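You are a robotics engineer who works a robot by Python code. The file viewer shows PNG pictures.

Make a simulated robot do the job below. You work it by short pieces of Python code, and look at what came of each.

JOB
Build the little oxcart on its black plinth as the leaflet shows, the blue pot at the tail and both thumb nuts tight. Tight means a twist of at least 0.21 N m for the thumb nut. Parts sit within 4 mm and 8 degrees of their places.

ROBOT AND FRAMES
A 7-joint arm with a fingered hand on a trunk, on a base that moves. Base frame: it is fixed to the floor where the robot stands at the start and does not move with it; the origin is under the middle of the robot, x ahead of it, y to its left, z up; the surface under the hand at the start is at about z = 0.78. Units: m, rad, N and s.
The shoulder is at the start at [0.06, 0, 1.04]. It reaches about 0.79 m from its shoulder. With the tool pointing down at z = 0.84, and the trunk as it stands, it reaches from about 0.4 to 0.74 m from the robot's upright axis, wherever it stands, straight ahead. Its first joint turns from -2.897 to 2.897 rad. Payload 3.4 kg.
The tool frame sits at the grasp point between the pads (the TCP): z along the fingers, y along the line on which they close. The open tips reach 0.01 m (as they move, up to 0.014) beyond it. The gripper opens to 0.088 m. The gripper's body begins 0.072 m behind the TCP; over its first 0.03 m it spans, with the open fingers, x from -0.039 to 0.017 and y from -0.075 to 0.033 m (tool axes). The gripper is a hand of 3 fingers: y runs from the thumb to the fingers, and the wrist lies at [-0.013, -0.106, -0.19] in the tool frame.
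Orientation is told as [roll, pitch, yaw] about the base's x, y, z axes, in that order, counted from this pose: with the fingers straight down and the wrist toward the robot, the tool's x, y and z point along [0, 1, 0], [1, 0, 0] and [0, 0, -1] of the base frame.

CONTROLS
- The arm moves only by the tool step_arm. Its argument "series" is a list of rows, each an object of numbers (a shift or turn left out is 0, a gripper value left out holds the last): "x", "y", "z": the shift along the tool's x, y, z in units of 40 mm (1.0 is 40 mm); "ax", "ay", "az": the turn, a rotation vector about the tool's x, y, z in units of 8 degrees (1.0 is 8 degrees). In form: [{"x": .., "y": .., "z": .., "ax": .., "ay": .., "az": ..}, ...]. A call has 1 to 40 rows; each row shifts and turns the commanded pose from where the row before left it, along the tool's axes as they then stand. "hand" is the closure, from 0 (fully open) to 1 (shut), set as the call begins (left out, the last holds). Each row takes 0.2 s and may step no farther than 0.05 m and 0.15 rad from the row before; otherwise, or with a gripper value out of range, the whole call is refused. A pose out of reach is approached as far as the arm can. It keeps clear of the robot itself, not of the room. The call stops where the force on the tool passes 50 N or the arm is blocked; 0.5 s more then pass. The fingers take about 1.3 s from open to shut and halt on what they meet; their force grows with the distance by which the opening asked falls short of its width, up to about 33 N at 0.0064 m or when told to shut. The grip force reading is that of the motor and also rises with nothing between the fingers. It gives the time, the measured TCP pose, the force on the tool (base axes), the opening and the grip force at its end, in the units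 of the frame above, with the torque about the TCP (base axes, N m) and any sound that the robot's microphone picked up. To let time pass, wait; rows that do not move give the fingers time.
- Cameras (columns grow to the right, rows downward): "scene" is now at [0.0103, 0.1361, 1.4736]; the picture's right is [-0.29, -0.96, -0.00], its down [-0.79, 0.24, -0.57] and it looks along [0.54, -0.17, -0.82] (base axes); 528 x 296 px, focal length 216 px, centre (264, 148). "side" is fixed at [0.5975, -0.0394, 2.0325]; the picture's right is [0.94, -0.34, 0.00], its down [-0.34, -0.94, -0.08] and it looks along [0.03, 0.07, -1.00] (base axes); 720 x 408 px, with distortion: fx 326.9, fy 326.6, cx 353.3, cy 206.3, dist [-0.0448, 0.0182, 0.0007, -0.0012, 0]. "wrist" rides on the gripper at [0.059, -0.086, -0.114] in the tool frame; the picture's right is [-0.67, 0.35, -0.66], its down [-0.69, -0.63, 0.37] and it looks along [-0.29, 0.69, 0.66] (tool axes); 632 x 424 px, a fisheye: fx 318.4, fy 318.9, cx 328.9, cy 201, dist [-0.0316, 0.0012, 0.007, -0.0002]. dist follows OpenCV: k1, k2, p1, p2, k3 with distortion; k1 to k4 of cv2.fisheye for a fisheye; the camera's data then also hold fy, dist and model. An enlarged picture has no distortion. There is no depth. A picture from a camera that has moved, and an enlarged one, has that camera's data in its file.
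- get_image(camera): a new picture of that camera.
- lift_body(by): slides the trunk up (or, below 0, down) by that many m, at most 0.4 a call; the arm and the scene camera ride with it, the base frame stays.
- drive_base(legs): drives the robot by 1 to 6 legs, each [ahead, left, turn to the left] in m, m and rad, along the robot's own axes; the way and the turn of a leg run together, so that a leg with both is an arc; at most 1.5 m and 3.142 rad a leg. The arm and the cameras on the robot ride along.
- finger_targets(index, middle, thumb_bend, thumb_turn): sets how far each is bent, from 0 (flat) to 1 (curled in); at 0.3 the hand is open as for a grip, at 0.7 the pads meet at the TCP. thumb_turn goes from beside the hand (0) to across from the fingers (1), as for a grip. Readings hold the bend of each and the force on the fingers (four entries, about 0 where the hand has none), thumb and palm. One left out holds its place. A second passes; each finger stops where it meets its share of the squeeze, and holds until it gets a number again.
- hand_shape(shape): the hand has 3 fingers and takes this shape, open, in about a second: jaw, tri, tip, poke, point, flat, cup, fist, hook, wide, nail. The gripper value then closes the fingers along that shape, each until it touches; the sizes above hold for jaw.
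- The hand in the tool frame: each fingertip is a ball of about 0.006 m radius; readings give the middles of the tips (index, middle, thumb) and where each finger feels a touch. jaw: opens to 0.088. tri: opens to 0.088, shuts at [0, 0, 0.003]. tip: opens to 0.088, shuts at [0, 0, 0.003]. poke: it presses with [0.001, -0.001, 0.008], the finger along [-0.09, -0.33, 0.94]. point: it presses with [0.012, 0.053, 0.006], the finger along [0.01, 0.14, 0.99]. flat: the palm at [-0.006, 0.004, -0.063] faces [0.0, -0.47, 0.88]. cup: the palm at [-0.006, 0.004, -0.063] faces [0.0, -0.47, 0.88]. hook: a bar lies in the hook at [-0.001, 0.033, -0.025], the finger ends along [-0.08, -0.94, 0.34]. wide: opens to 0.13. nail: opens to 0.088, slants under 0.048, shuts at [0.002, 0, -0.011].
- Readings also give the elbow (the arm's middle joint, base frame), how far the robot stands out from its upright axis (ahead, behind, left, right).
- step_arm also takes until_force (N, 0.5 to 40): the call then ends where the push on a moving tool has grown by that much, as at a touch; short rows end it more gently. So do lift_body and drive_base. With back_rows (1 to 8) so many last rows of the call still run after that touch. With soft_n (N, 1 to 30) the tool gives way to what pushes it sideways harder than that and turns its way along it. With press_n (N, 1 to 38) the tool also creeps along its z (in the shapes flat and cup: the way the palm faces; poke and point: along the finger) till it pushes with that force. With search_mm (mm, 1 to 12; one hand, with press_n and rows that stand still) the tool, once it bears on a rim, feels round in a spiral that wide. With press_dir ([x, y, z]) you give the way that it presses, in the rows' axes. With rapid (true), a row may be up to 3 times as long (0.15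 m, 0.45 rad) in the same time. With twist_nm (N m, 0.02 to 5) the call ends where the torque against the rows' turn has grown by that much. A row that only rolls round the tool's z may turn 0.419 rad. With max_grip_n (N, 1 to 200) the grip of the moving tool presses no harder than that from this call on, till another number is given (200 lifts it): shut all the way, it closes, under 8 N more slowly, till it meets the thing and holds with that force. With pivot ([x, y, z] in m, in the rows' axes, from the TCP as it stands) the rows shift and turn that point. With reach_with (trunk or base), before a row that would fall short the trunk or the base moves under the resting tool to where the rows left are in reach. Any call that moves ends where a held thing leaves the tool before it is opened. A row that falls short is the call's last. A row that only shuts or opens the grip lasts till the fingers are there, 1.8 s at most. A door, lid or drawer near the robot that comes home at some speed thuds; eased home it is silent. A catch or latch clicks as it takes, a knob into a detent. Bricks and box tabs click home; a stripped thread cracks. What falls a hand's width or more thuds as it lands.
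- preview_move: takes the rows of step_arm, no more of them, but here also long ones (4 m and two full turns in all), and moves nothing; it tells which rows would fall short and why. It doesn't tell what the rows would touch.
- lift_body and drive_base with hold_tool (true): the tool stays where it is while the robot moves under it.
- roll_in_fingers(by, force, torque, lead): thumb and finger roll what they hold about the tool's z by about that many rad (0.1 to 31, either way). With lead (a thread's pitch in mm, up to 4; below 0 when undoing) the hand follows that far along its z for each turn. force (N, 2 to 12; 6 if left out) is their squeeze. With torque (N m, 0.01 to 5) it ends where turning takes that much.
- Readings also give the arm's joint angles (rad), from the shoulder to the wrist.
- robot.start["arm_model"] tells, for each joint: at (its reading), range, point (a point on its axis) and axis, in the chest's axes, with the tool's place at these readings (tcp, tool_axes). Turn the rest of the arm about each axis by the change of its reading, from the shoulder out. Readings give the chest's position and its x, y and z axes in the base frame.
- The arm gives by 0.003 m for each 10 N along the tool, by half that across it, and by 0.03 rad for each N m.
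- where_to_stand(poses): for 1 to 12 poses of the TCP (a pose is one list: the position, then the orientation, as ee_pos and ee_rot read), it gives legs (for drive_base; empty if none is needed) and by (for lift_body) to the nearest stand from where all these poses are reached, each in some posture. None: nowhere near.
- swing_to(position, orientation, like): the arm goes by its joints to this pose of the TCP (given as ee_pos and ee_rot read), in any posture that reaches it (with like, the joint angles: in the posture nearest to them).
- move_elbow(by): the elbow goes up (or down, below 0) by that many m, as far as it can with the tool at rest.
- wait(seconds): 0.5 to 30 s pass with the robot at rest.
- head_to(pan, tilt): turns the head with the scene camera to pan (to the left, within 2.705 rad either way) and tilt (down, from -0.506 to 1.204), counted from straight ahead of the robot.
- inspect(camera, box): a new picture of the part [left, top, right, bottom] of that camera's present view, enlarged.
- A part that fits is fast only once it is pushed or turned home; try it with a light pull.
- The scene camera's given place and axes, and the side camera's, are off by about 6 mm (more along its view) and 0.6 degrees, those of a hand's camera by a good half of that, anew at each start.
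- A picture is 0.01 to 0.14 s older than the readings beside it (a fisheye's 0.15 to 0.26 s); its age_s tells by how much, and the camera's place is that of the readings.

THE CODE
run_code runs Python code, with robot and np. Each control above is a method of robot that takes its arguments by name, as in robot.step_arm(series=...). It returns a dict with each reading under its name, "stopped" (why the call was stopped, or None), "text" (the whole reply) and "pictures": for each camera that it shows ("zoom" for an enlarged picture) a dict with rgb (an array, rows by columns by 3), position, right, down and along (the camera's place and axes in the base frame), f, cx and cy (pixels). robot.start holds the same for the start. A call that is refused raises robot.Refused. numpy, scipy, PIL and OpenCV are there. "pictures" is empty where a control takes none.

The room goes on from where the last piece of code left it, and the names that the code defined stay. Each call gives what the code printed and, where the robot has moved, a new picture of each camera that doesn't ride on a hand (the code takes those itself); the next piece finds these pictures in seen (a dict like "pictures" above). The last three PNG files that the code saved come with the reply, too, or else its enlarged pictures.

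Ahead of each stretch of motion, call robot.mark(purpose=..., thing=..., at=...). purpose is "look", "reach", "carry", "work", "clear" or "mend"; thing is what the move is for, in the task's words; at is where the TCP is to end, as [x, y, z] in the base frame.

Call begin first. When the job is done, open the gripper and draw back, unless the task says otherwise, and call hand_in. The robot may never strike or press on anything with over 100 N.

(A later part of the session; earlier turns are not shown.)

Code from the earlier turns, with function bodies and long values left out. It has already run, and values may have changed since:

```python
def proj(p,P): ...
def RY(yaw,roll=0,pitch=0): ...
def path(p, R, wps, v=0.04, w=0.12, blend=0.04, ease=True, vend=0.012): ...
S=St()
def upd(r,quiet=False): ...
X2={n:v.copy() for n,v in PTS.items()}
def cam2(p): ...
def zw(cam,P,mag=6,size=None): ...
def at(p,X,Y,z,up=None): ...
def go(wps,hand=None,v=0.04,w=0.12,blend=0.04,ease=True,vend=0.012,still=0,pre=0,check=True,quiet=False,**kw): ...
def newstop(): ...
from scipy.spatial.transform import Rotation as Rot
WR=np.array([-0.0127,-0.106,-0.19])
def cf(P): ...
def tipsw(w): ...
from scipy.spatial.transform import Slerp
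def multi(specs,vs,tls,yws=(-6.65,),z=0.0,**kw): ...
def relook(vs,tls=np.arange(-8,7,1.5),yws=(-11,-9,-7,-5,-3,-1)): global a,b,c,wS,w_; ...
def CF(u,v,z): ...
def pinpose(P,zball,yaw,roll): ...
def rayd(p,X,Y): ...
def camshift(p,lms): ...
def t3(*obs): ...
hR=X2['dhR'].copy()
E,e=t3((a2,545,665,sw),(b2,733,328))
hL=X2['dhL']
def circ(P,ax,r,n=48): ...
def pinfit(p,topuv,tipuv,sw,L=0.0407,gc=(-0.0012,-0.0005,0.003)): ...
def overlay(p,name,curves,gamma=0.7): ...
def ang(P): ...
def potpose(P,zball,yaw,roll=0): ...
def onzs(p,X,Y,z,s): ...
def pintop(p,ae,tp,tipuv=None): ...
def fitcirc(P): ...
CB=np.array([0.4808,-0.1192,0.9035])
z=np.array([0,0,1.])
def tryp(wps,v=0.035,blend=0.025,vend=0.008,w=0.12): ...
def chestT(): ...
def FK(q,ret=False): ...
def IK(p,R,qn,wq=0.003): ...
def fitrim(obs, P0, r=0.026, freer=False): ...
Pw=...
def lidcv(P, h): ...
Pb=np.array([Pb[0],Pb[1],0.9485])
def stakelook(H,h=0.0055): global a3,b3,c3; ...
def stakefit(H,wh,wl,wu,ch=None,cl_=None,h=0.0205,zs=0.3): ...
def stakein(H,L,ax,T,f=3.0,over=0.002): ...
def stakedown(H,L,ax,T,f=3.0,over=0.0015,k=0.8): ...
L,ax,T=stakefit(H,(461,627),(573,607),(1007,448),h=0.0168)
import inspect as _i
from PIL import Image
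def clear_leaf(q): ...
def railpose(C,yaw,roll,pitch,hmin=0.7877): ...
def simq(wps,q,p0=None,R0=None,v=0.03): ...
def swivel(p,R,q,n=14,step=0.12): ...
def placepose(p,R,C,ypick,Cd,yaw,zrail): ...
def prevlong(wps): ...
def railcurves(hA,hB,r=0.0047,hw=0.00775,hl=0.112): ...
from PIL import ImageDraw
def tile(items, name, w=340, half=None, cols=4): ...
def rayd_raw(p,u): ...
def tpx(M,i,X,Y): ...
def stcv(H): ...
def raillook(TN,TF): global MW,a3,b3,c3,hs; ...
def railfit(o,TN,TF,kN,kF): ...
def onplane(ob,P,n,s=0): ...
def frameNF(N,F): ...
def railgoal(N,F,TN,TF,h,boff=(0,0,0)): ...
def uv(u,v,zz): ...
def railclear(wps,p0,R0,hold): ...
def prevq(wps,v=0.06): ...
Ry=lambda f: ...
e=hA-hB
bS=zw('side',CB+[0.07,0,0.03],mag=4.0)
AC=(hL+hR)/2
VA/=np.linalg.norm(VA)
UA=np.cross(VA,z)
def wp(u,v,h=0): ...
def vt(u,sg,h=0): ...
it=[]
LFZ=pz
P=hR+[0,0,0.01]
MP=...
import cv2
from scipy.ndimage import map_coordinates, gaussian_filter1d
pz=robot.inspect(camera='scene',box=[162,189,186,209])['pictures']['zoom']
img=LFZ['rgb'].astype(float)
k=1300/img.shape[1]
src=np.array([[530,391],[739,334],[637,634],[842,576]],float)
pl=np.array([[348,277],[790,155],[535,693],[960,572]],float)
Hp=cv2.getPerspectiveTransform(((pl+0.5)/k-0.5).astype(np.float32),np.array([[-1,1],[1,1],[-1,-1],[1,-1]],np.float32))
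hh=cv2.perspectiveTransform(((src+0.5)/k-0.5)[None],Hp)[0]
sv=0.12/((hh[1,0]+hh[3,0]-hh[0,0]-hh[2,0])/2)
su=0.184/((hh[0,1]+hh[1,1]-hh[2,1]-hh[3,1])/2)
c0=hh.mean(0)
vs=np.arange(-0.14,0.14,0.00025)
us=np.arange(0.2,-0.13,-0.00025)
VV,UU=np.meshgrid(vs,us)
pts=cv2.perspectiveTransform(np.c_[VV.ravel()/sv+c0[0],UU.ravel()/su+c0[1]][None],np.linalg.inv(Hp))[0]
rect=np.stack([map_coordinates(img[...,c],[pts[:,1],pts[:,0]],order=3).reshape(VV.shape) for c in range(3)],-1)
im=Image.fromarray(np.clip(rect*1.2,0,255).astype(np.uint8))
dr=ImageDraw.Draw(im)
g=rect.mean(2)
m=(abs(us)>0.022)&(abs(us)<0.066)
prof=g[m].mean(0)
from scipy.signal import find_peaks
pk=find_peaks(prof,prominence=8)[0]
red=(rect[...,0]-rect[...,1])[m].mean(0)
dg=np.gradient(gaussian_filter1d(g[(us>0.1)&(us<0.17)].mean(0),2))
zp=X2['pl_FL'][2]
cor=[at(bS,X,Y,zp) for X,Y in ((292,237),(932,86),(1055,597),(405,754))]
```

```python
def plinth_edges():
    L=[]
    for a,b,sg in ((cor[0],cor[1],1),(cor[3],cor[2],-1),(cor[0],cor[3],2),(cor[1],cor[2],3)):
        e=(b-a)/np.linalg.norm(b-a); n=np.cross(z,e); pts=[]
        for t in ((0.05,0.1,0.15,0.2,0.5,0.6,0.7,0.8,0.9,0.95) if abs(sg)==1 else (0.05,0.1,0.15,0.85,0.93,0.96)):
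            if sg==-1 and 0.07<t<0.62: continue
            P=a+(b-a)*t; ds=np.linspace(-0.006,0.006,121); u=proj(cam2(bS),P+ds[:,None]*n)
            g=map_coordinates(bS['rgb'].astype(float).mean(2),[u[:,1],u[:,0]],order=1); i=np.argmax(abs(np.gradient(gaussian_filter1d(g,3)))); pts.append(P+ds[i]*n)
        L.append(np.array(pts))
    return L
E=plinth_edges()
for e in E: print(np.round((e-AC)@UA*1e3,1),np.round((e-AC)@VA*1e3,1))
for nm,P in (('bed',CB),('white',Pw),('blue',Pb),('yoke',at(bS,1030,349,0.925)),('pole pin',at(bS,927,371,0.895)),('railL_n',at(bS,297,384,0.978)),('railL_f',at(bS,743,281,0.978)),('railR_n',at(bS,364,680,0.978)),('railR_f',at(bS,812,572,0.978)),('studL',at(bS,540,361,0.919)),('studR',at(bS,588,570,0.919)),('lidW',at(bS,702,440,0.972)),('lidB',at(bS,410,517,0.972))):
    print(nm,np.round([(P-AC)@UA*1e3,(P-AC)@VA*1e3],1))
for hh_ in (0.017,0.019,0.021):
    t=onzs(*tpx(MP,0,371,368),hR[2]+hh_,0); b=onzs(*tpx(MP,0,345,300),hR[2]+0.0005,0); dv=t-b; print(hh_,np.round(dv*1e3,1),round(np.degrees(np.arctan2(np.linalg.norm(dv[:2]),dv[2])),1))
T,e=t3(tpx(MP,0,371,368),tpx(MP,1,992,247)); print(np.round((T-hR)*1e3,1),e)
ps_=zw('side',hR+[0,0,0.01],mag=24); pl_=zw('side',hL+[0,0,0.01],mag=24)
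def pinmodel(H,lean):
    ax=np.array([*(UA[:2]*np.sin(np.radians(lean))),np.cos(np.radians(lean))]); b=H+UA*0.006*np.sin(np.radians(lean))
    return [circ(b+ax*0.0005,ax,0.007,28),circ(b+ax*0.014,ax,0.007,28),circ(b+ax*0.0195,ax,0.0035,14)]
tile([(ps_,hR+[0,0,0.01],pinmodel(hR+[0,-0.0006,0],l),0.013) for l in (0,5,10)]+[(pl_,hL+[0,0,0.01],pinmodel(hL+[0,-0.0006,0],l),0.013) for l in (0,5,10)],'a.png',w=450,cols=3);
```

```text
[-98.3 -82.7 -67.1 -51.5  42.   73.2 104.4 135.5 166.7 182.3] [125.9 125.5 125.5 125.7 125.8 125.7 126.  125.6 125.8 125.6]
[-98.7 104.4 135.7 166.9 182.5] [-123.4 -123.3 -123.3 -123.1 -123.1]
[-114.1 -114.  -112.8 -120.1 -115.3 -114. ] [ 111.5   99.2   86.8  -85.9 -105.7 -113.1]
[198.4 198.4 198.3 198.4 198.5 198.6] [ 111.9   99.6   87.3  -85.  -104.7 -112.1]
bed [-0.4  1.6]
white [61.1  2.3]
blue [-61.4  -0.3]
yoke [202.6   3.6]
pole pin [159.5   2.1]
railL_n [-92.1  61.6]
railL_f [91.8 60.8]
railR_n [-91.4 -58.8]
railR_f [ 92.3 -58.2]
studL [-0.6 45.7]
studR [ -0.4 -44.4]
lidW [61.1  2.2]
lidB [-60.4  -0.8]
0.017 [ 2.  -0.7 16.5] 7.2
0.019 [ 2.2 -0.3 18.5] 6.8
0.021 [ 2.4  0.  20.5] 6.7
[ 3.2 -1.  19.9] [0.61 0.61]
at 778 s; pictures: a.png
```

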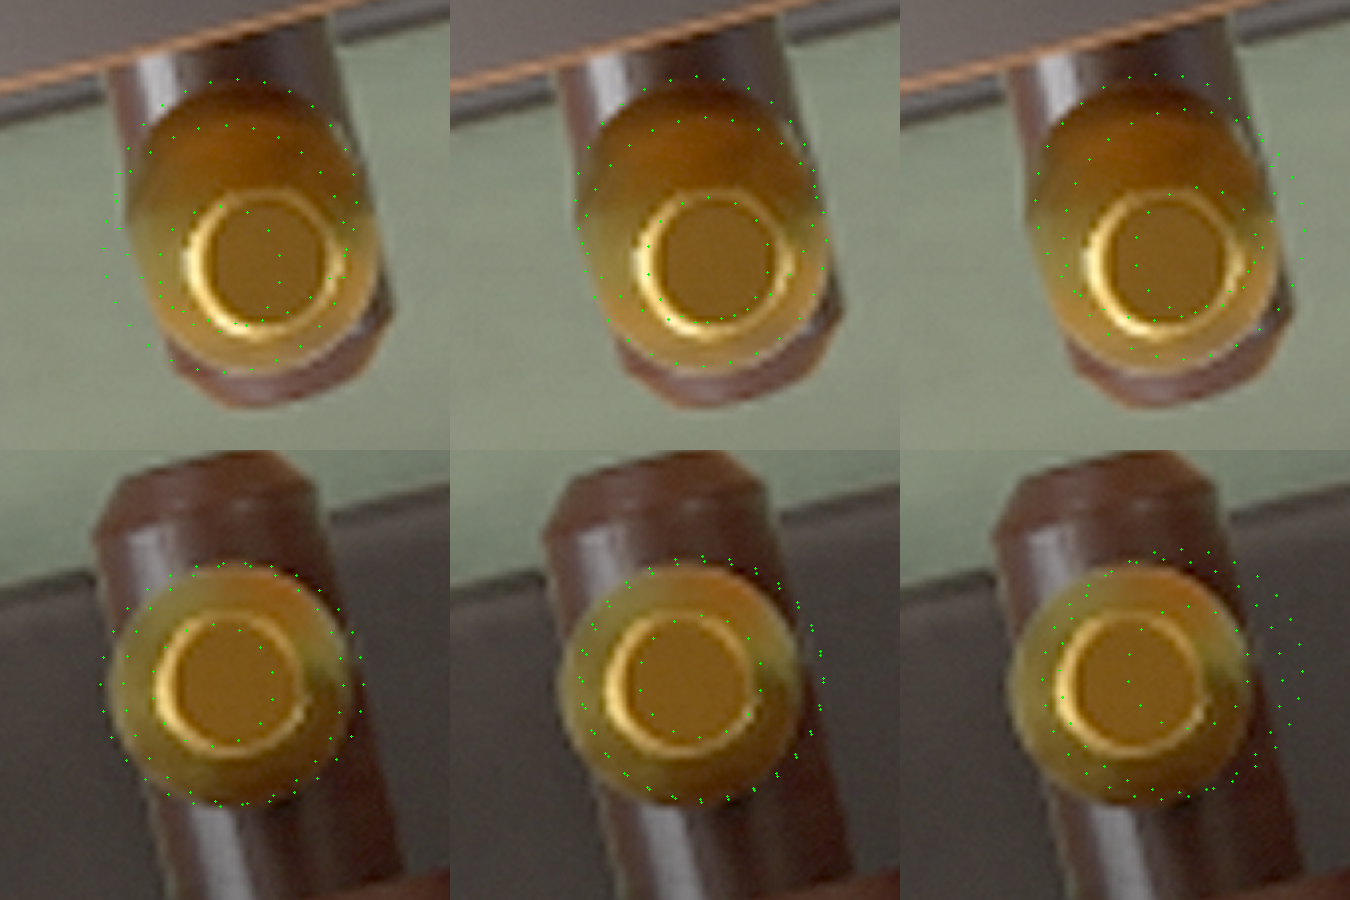

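```python
def pinsil(H,lean,cam):
    ax=np.array([*(UA[:2]*np.sin(np.radians(lean))),np.cos(np.radians(lean))]); T=H; b=T-ax*0.0197
    vw=cam-T; n=np.cross(ax,vw); n/=np.linalg.norm(n)
    return [circ(T,ax,0.0036,16),circ(b+ax*0.014,ax,0.0068,20)]+[np.array([b+ax*t+s*n*0.0068 for t in np.linspace(0,0.014,9)]) for s in (-1,1)]
def stack(cam,P,n=6,**kw):
    ps=[zw(cam,P,**kw) for _ in range(n)]; p=dict(ps[0]); p['rgb']=np.mean([q['rgb'].astype(float) for q in ps],0); return p
pw=stack('wrist',hR+[0,0,0.01],size=50); pl=stack('wrist',hL+[0,0,0.01],size=50)
o,dv=rayd(*tpx(MP,1,992,247)); Tt=o+dv*(hR[2]+0.0197-o[2])/dv[2]; print(np.round((Tt-hR)*1e3,1))
MQ=tile([(pw,Tt-[0,0,0.01],pinsil(Tt,l,o),0.016) for l in (3,5,7,9,11)]+[(pw,Tt-[0,0,0.01],[],0.016)],'a.png',w=450,cols=3)
MQ2=tile([(pw,Tt-[0,0,0.01],[],0.016),(pl,hL+[0,0,0.008],[],0.02)],'b.png',w=680,cols=2)
```

```text
[ 3.8 -1.1 19.7]
at 778 s; pictures: a.png, b.png
```

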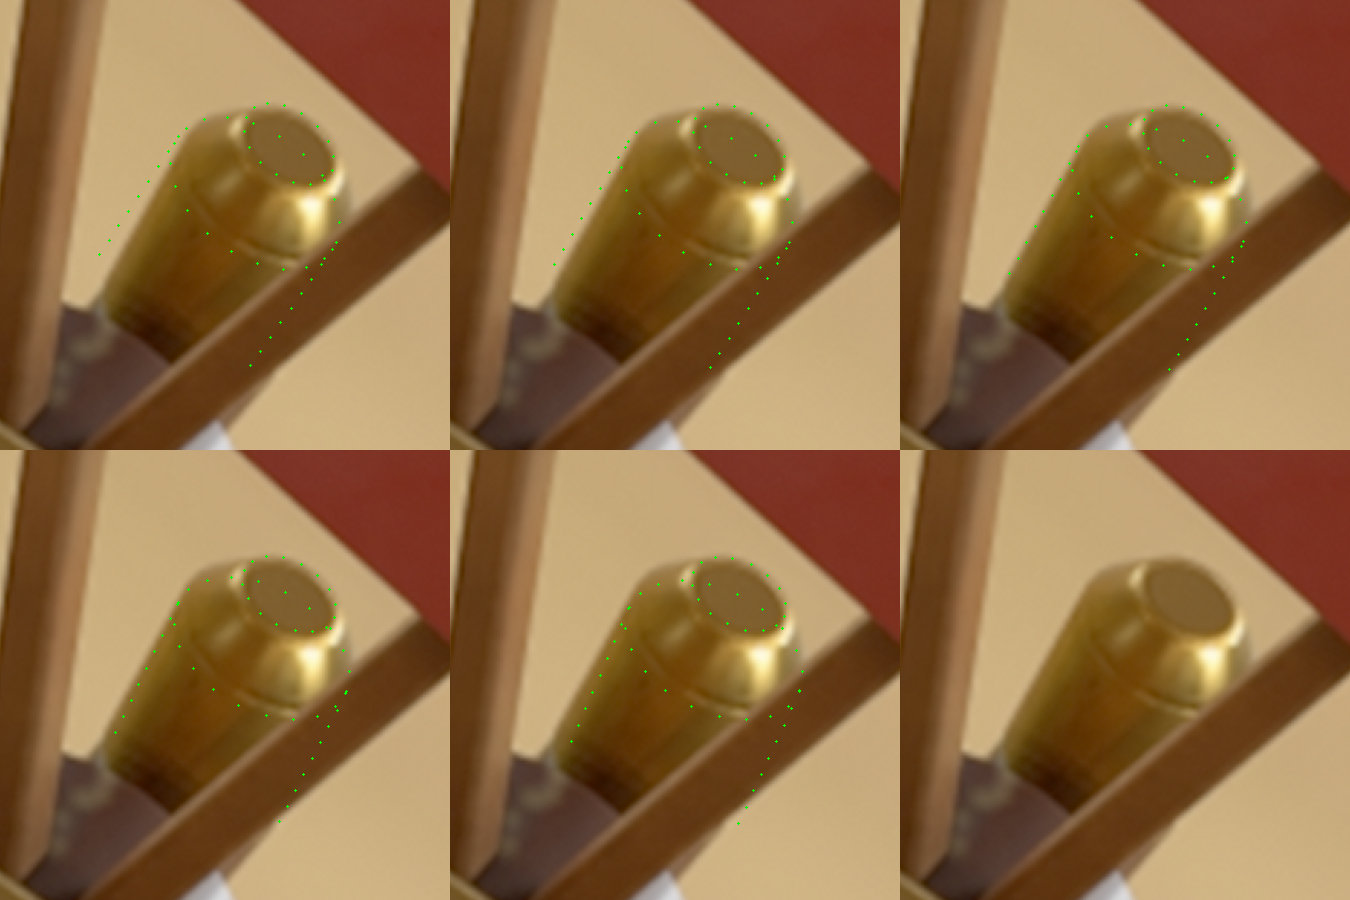

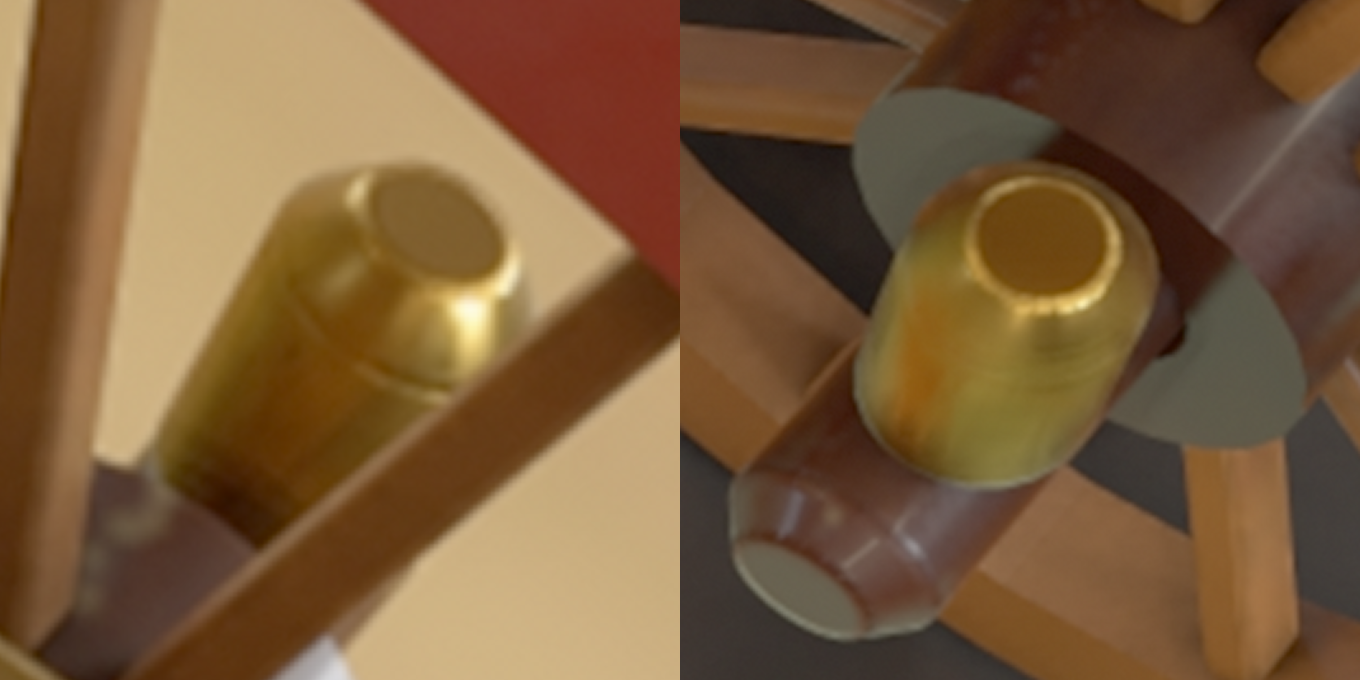

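```python
def edgefit(M,i,A,B,half=14,n=25,ch=None):
    p=M[i][0]; im=p['rgb'].astype(float); A=np.array(A,float); B=np.array(B,float); e=(B-A)/np.linalg.norm(B-A); nn=np.array([e[1],-e[0]]); out=[]
    for t in np.linspace(0,1,n):
        ds=np.linspace(-half,half,113); Q=A+(B-A)*t+ds[:,None]*nn
        u=(Q-M[i][3])/M[i][2]+M[i][1]
        g=np.stack([map_coordinates(im[...,c],[u[:,1],u[:,0]],order=3) for c in range(3)],-1)
        gg=g.sum(1) if ch is None else g[:,ch]
        gr=abs(np.gradient(gg))**3; out.append(A+(B-A)*t+nn*(ds*gr).sum()/gr.sum())
    out=np.array(out); c=out.mean(0); vv=np.linalg.svd(out-c)[2]; res=(out-c)@vv[1]
    r1=rayd(*tpx(M,i,*(c-vv[0]*80)))[1]; r2=rayd(*tpx(M,i,*(c+vv[0]*80)))[1]; nrm=np.cross(r1,r2); nrm/=np.linalg.norm(nrm)
    return nrm,res.std()
for ch in (None,2):
    nrm,sd=edgefit(MQ2,0,(268,232),(170,412),ch=ch)
    for lv in (-1,0,1):
        lu=np.degrees(np.arctan(-(nrm[2]+(nrm@VA)*np.tan(np.radians(lv)))/(nrm@UA))); print('right pin',ch,'side lean',lv,'-> forward lean',round(lu,2),'sd px',round(sd,2))
# check of the same method on an upright thing: the far right stake
pk_=stack('wrist',X2['dFR']+[0,0,0.03],n=3,size=60); MS=tile([(pk_,X2['dFR']+[0,0,0.03],[np.array([X2['dFR']+[0,0,t] for t in np.linspace(0,0.06,13)])],0.03)],'c.png',w=680,cols=1)
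```

```text
right pin None side lean -1 -> forward lean 6.47 sd px 0.23
right pin None side lean 0 -> forward lean 6.33 sd px 0.23
right pin None side lean 1 -> forward lean 6.18 sd px 0.23
right pin 2 side lean -1 -> forward lean 6.46 sd px 0.25
right pin 2 side lean 0 -> forward lean 6.31 sd px 0.25
right pin 2 side lean 1 -> forward lean 6.16 sd px 0.25
at 778 s; pictures: c.png
```

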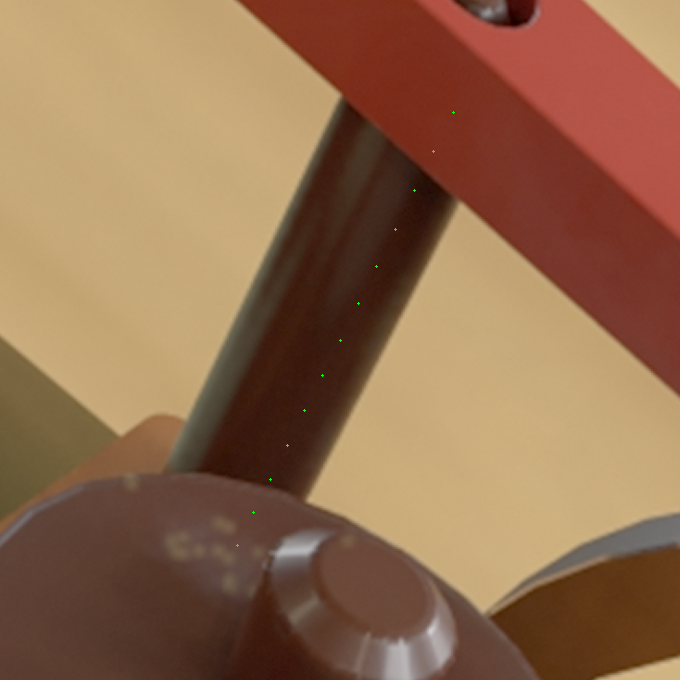

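```python
def profile(p,P0,dirv,along,ts,span,f):
    ds=np.linspace(-span,span,241); G=[]
    for t in ts:
        u=proj(cam2(p),P0+along*t+ds[:,None]*dirv); g=np.stack([map_coordinates(p['rgb'][...,c].astype(float),[u[:,1],u[:,0]],order=3) for c in range(3)],-1); G.append(f(g))
    return ds,np.mean(G,0)
def wheelmeas(sg,us=(-0.06,-0.03,0.03,0.06)):
    p=stack('side',wp(0,sg*0.095,0.03),n=3,mag=6); out=[]
    for u in us:
        h=np.sqrt(0.075**2-u*u); ds,g=profile(p,wp(u,sg*0.089,h),VA*sg,UA,np.linspace(-0.002,0.002,5),0.011,lambda g:g[:,0]-g[:,2])
        pk,pr=find_peaks(g,prominence=4); pk=pk[np.argsort(-pr['prominences'])[:2]]; out.append((u,np.round(np.sort(0.089+ds[pk])*1e3,1)))
    return out
print('left',wheelmeas(1)); print('right',wheelmeas(-1))
pS=stack('side',wp(0,0,0.04),n=3,mag=6)
MT2=tile([(pS,wp(0,sg*0.045,0.043),[circ(wp(0,sg*0.045,0.043),z,0.004,12),circ(wp(0,sg*0.045,0.043),z,0.0135,24)],0.018) for sg in (1,-1)],'a.png',w=650,cols=2)
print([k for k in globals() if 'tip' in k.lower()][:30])
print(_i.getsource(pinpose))
```

```text
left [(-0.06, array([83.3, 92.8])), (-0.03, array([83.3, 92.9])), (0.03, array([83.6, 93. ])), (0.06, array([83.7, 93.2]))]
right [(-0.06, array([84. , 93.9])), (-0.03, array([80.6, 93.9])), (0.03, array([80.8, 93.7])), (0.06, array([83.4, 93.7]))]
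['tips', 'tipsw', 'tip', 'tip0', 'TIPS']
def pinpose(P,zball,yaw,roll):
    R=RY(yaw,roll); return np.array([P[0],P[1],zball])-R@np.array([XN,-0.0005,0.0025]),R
at 778 s; pictures: a.png
```

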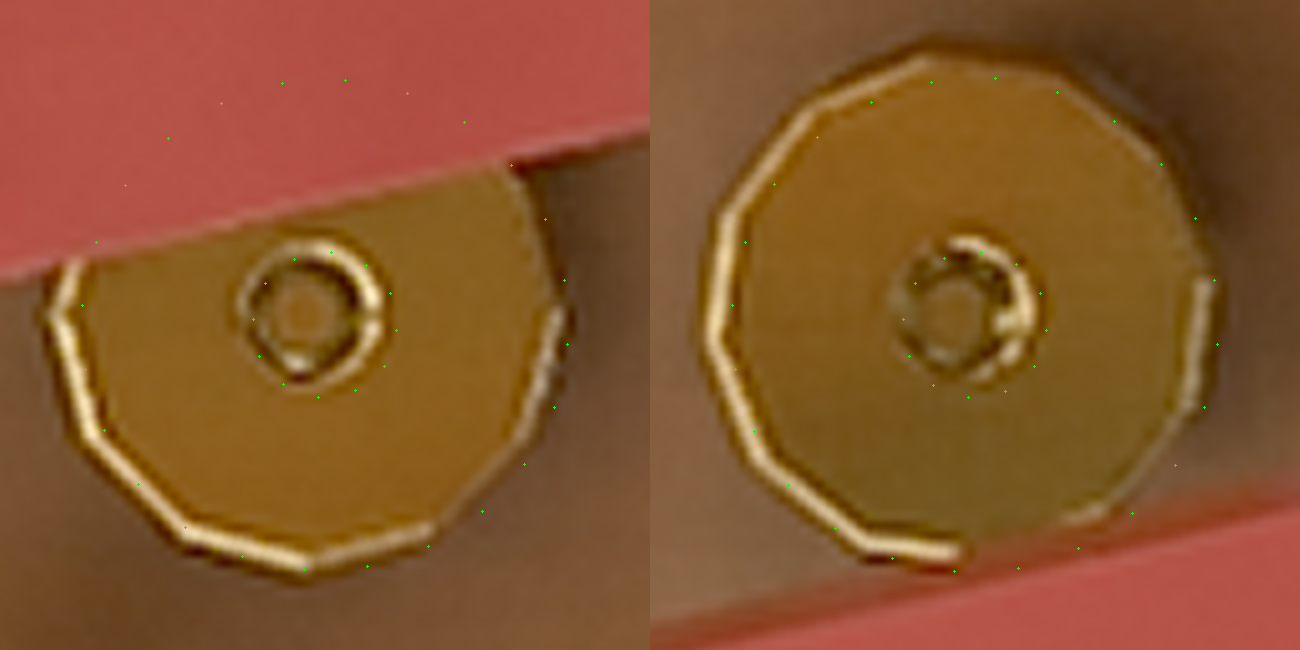

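```python
robot.mark(purpose='reach',thing='left wheel',at=[float(v) for v in wp(0,0.1,0.002)])
upd(robot.hand_shape(shape='tip')); print(S.r['bend'],S.r['fingertips'])
pw=robot.get_image(camera='wrist')['pictures']['wrist']
Image.fromarray((255*(pw['rgb']/255.)**0.7).astype(np.uint8)).resize((1264,848),Image.LANCZOS).save('a.png')
newstop(); ph=stack('side',wp(0,0.1,0),n=2,mag=16); ph2=stack('wrist',wp(0,0.1,0),n=2,size=70)
cv=[circ(wp(0,0.1012,0),VA,0.015,28),circ(wp(0,0.0915,0),VA,0.015,28)]
MH=tile([(ph,wp(0,0.1,0),cv,0.03),(ph2,wp(0,0.1,0),cv,0.035)],'b.png',w=680,cols=2)
```

```text
t 779.4 stop None pos [0.4396, 0.0807, 1.11] rot [  5.6   2.9 -98.1] F [1.6, -0.4, 0.4] T [-0.02, 0.0, 0.02] gap 0.0813 grip 0.1
  q [0.496, 0.265, 1.306, 1.566, -0.721, 1.899, 2.405] ff [0.1, 0.0, 0.1, 0.0, 0.1, 0.1] tips [[-0.0002, 0.0481, 0.0019], [-0.0073, -0.0033, -0.0375], [0.0, -0.0499, 0.0009]] chest [0.0395, 0.0011, 1.0406]
[0.31, 0.92, 0.34, 0.97] [[-0.0002, 0.0481, 0.0019], [-0.0073, -0.0033, -0.0375], [0.0, -0.0499, 0.0009]]
at 784 s; pictures: scene, side, a.png, b.png
```

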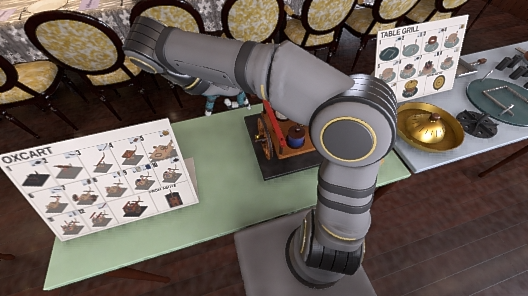

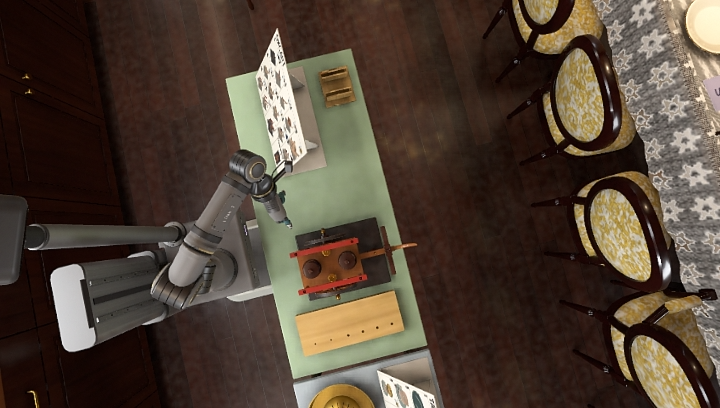

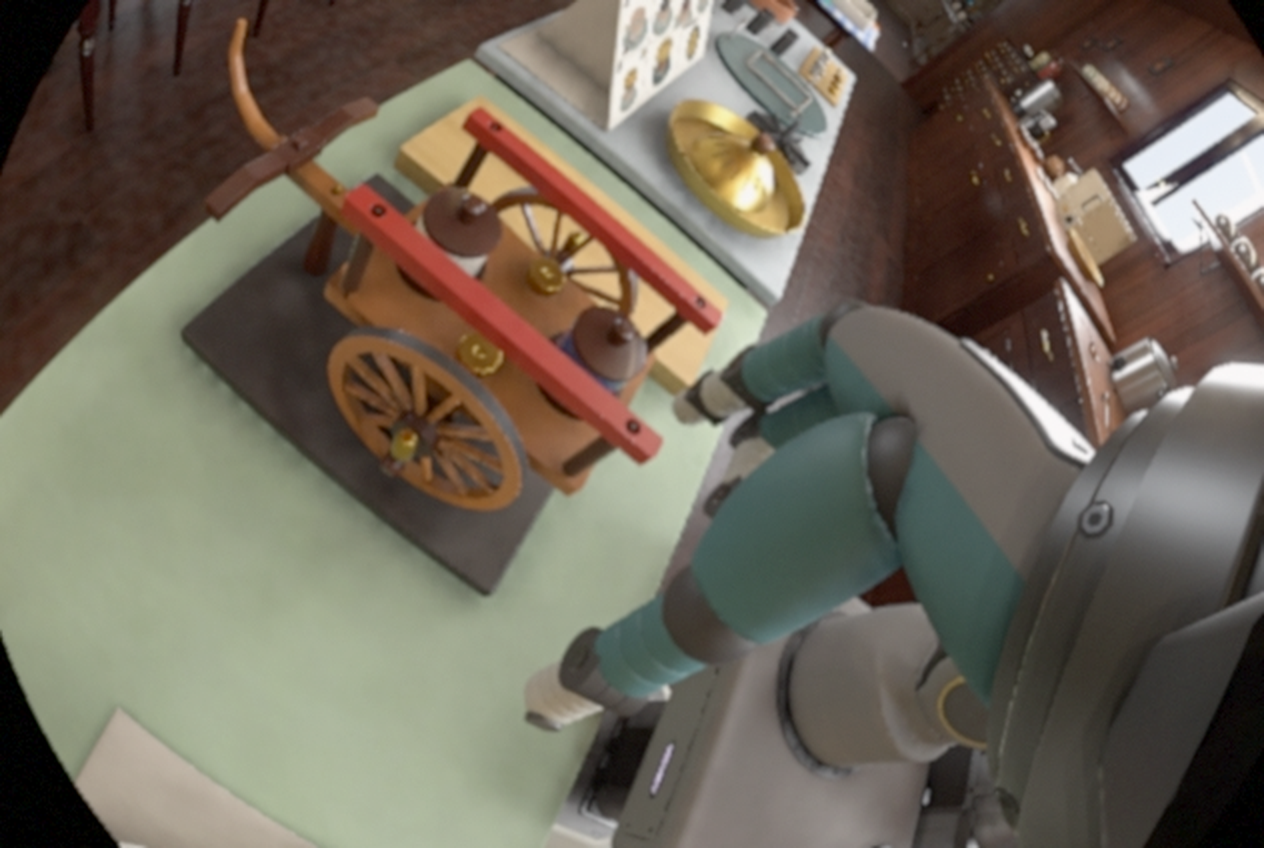

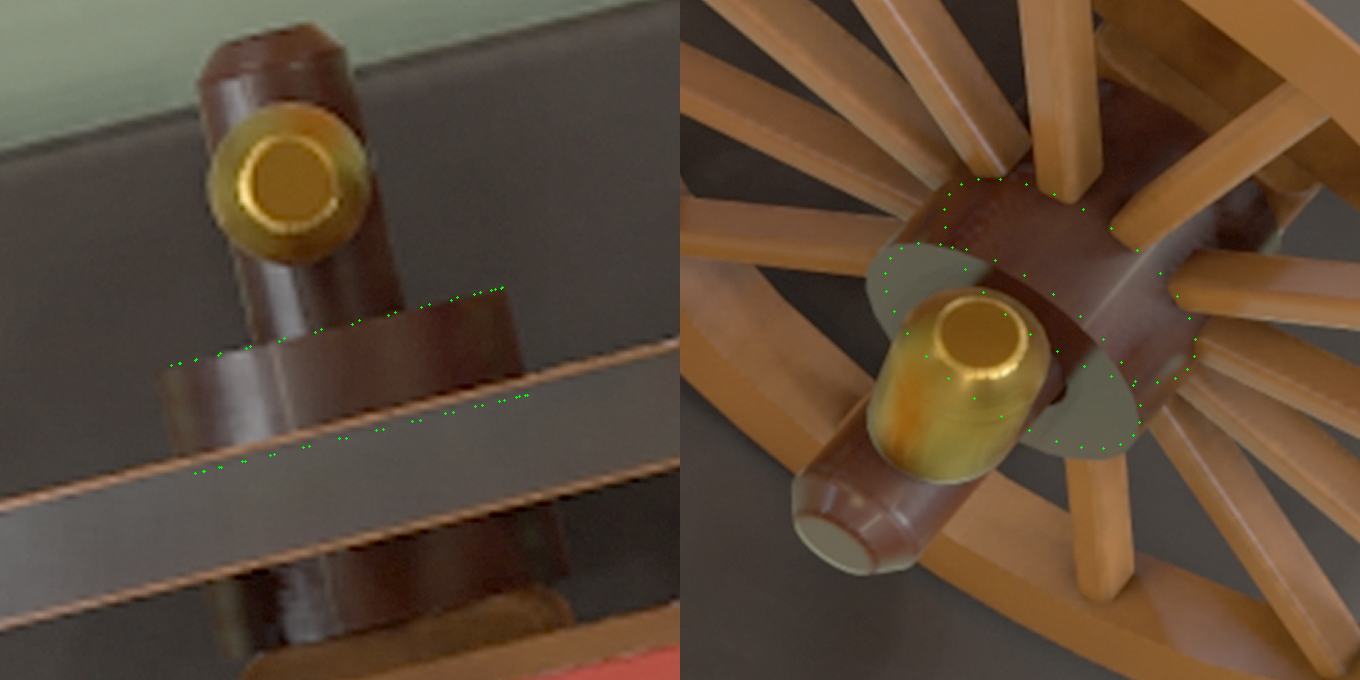

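```python
upd(robot.finger_targets(index=0.49,middle=0.05,thumb_bend=0.50)); print(S.r['bend'],S.r['fingertips'],S.r['shape'])
Rw=RY(-6.55,-55); HB=wp(-0.0004,0.0988,-0.0005); pgw=HB-Rw@np.array([0,0,0.003])
Ry=lambda f: Slerp([0,1],Rot.from_matrix([S.R,Rw]))(f).as_matrix()
ww=[(wp(-0.01,0.19,0.13),Ry(0.7)),(pgw-Rw[:,2]*0.075,Rw),(pgw-Rw[:,2]*0.028,Rw)]
q0=np.array(S.r['joint angles']); qs=simq(ww+[(pgw,Rw)],q0); print([float(min(clear_leaf(a)[0].values())) for a,_ in qs]); print(np.round(qs[-1][0],2),max(e for _,e in qs),clear_leaf(qs[-1][0]))
print(Rw[:,2]@VA,Rw[:,2]@UA,pgw,pgw+Rw@WR,pgw+Rw@[0.063,-0.096,-0.124])
tryp(ww+[(pgw,Rw),(pgw+VA*0.004,Rw)],v=0.035)
print([np.round([((pgw+Rw@np.array(t))-AC)@e*1e3 for e in (UA,VA,z)],1) for t in S.r['fingertips']])
```

```text
t 787.7 stop None pos [0.4396, 0.0807, 1.11] rot [  5.6   2.9 -98.1] F [0.1, -0.2, 0.6] T [-0.01, -0.02, 0.0] gap 0.0577 grip 0.0
  q [0.496, 0.265, 1.306, 1.566, -0.721, 1.899, 2.405] ff [0.0, 0.0, 0.0, 0.1, 0.0, 0.0] tips [[0.0056, 0.044, 0.0042], [-0.0095, 0.0013, -0.025], [0.0028, -0.029, 0.0021]] chest [0.0395, 0.0011, 1.0406]
  > mean force: [0.02, 0.05, 0.0]
[0.35, 0.82, 0.47, 0.99] [[0.0056, 0.044, 0.0042], [-0.0095, 0.0013, -0.025], [0.0028, -0.029, 0.0021]] fingers
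[0.165, 0.145, 0.126, 0.107, 0.089, 0.072, 0.057, 0.044, 0.036, 0.032, 0.03, 0.028, 0.028, 0.03, 0.034, 0.041, 0.053, 0.07, 0.089]
[ 0.3   0.77  0.91  2.13 -1.83  1.54  1.36] 2.635137203422223e-05 ({'fore': np.float64(0.089), 'hand': np.float64(0.097), 'cam': np.float64(0.09), 'fing': np.float64(0.179)}, array([ 0.291, -0.055,  1.214]))
-0.8191520408382809 7.518852119564931e-05 [ 0.4922 -0.0202  0.8772] [0.4038 0.1393 0.9966] [0.4125 0.1275 0.8967]
21 every row is in reach
[array([ 43.6, 101. ,  -5.8]), array([  0.9, 116.3,  23.3]), array([-29.4, 101.1,  -2.3])]
at 788 s; pictures: scene, side
```

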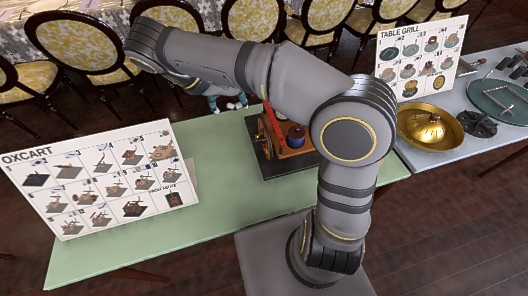

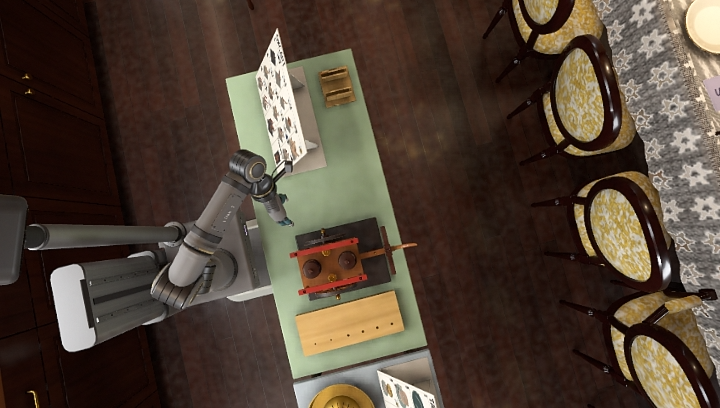

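```python
upd(robot.wait(seconds=2.0)); print(S.r['bend'],S.r['fingertips'],S.r['shape'])
pw=robot.get_image(camera='wrist')['pictures']['wrist']
Image.fromarray((255*(pw['rgb']/255.)**0.7).astype(np.uint8)).resize((1264,848),Image.LANCZOS).save('a.png')
```

```text
t 789.7 stop None pos [0.4396, 0.0807, 1.11] rot [  5.6   2.9 -98.1] F [-0.3, -0.3, 0.3] T [-0.02, 0.01, 0.01] gap 0.0427 grip 0.0
  q [0.496, 0.265, 1.306, 1.566, -0.721, 1.899, 2.405] ff [0.0, 0.1, 0.0, 0.0, 0.0, 0.1] tips [[0.005, 0.029, 0.0027], [-0.0081, 0.0369, -0.0055], [0.0028, -0.029, 0.0021]] chest [0.0395, 0.0011, 1.0406]
  > mean force: [-0.16, -0.09, 0.05]
[0.49, 0.46, 0.5, 0.98] [[0.005, 0.029, 0.0027], [-0.0081, 0.0369, -0.0055], [0.0028, -0.029, 0.0021]] fingers
at 790 s; pictures: scene, side, a.png
```

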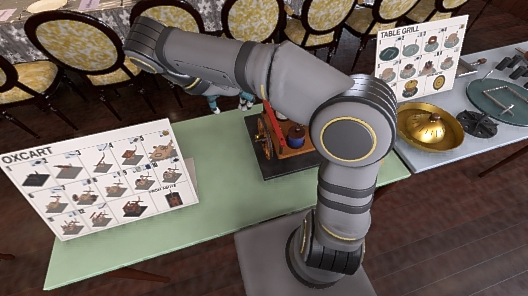

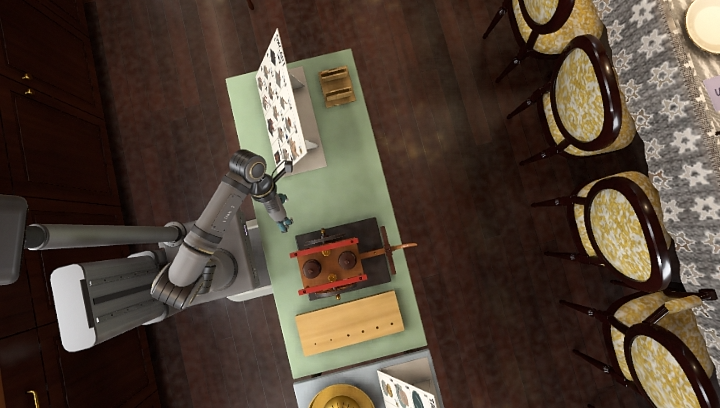

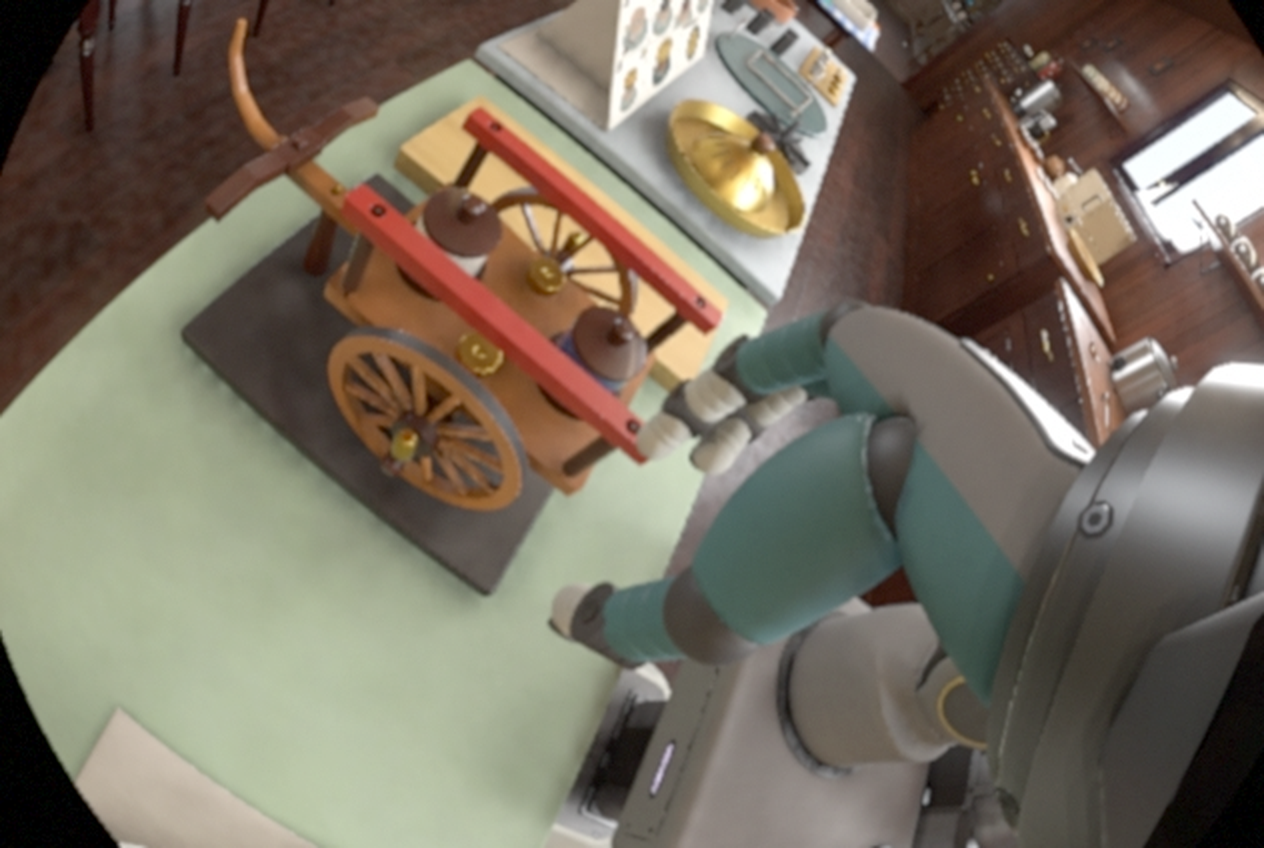

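```python
upd(robot.wait(seconds=1.5)); print(S.r['bend'],S.r['fingertips'])
pgw=HB-Rw@np.array([0.0039,0,0.0026])
def cartclear(wps):
    ps=path(S.p,S.R,[(np.array(a,float),b) for a,b in wps],0.015,0.1,0.035,False,0.012); m=1
    OB=np.array([wp(0.075*np.cos(t),0.093,0.075*np.sin(t)) for t in np.linspace(0,np.pi,30)]+[wp(u,0.069,0.102) for u in np.linspace(-0.112,0.112,30)])
    for p,R in ps:
        pts=np.array([p+R@np.array(t) for t in list(S.r['fingertips'])+[[-0.009,0.06,-0.03],[0.005,0.05,-0.03],[0,-0.04,-0.03],[-0.02,0,-0.07],[-0.03,-0.02,-0.09]]])
        m=min(m,np.linalg.norm(pts[:,None]-OB[None],axis=2).min()-0.008)
    return round(m,3)
OPT={}
for nm,via in dict(A=[(wp(-0.03,0.165,0.16),RY(-30,-22))],B=[(wp(-0.04,0.16,0.17),RY(-35,-15)),(wp(-0.01,0.165,0.085),RY(-8,-45))],C=[(wp(-0.05,0.165,0.15),RY(-30,-25)),(wp(-0.015,0.165,0.075),RY(-8,-48))]).items():
    ww=via+[(pgw-Rw[:,2]*0.06,Rw),(pgw-Rw[:,2]*0.028,Rw)]; OPT[nm]=ww
    qs=simq(ww,q0); cl=[clear_leaf(a)[0] for a,_ in qs]; print(nm,{k:float(min(c[k] for c in cl)) for k in cl[0]},cartclear(ww)); tryp(ww,v=0.035,blend=0.035)
```

```text
t 791.2 stop None pos [0.4396, 0.0807, 1.11] rot [  5.6   2.9 -98.1] F [0.4, 0.0, -0.1] T [0.0, 0.0, 0.01] gap 0.043 grip 0.0
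  q [0.496, 0.265, 1.306, 1.566, -0.721, 1.899, 2.405] ff [0.0, 0.0, 0.0, 0.0, 0.0, 0.0] tips [[0.005, 0.029, 0.0027], [-0.0084, 0.0579, -0.0035], [0.0028, -0.029, 0.0021]] chest [0.0395, 0.0011, 1.0406]
  > mean force: [-0.2, -0.02, 0.01]
[0.49, 0.25, 0.49, 0.98] [[0.005, 0.029, 0.0027], [-0.0084, 0.0579, -0.0035], [0.0028, -0.029, 0.0021]]
A {'fore': 0.077, 'hand': 0.081, 'cam': 0.057, 'fing': 0.13} 0.021
21 every row is in reach
B {'fore': 0.078, 'hand': 0.082, 'cam': 0.06, 'fing': 0.122} 0.021
21 every row is in reach
C {'fore': 0.078, 'hand': 0.082, 'cam': 0.06, 'fing': 0.12} 0.021
21 every row is in reach
at 791 s; pictures: scene, side
```

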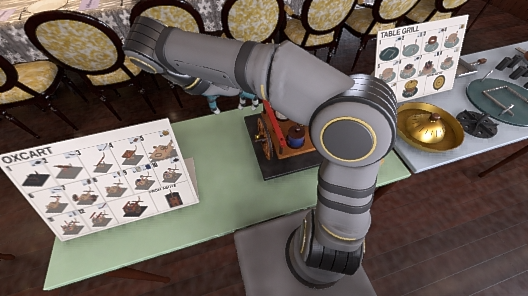

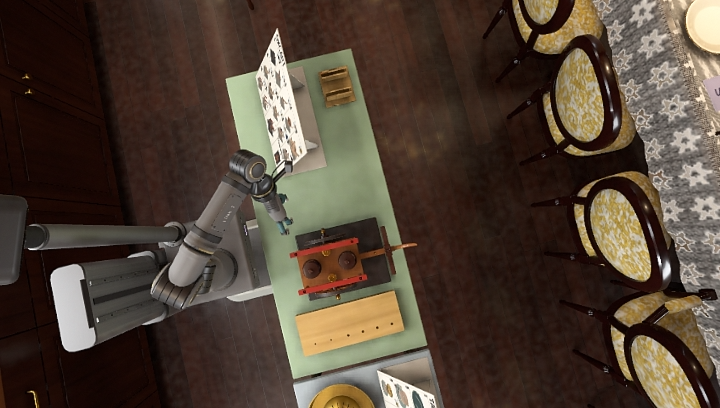

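```python
robot.mark(purpose='reach',thing='left wheel',at=[float(v) for v in pgw])
go(OPT['C'],v=0.035,blend=0.035,vend=0.006,max_grip_n=5)
upd(robot.wait(seconds=0.5)); newstop(); print(S.r['bend'],S.r['shape'])
def hublook(vface=0.1011):
    global MH,ph,ph2,ph3
    tips_=[S.p+S.R@np.array(t) for t in S.r['fingertips']]; print('tips u,v,h',[np.round([(t-AC)@e*1e3 for e in (UA,VA,z)],1) for t in tips_])
    cv=[circ(wp(-0.0004,vface,-0.0005),VA,0.0155,28),circ(hL+[0,0,0.0197]+UA*0.001,z,0.0035,12)]+[np.array([t,t]) for t in tips_]
    ph=zw('side',wp(0,0.11,0),mag=12); ph2=zw('wrist',wp(0,0.11,0.005),size=220); ph3=zw('scene',wp(0,0.11,0),mag=10)
    MH=tile([(ph,wp(0,0.11,0),cv,0.05),(ph2,wp(0,0.11,0.005),cv,0.05),(ph3,wp(0,0.11,0),cv,0.05)],'b.png',w=680,cols=2)
hublook()
```

```text
t 796.2 stop None pos [0.495, 0.0009, 0.8969] rot [-54.9  -0.1  -6.8] F [0.1, 0.2, 0.4] T [0.03, 0.01, 0.0] gap 0.0427 grip 0.0
  q [0.216, 0.698, 0.89, 2.087, -1.728, 1.518, 1.323] ff [0.0, 0.0, 0.0, 0.0, 0.0, 0.0] tips [[0.005, 0.029, 0.0027], [-0.0092, 0.0749, -0.0073], [0.0028, -0.029, 0.0021]] chest [0.0397, 0.0011, 1.0402]
  > joints allow a turn about the tool's z of: [2.269, -2.793]
t 796.7 stop None pos [0.495, 0.0011, 0.8969] rot [-54.9  -0.1  -6.8] F [0.2, -1.1, 0.3] T [0.01, 0.01, 0.03] gap 0.0427 grip 0.1
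  q [0.216, 0.698, 0.892, 2.087, -1.728, 1.518, 1.323] ff [0.0, 0.1, 0.0, 0.0, 0.0, 0.1] tips [[0.005, 0.029, 0.0027], [-0.0097, 0.0772, -0.0066], [0.0028, -0.029, 0.0021]] chest [0.0397, 0.0011, 1.0402]
  > mean force: [-0.28, 0.01, 0.18]
[0.49, 0.11, 0.55, 0.97] fingers
tips u,v,h [array([ 28.6, 122.3,  14.6]), array([ 76.8, 121.5,  32. ]), array([-29.4, 121.5,  16.7])]
at 797 s; pictures: scene, side, b.png
```

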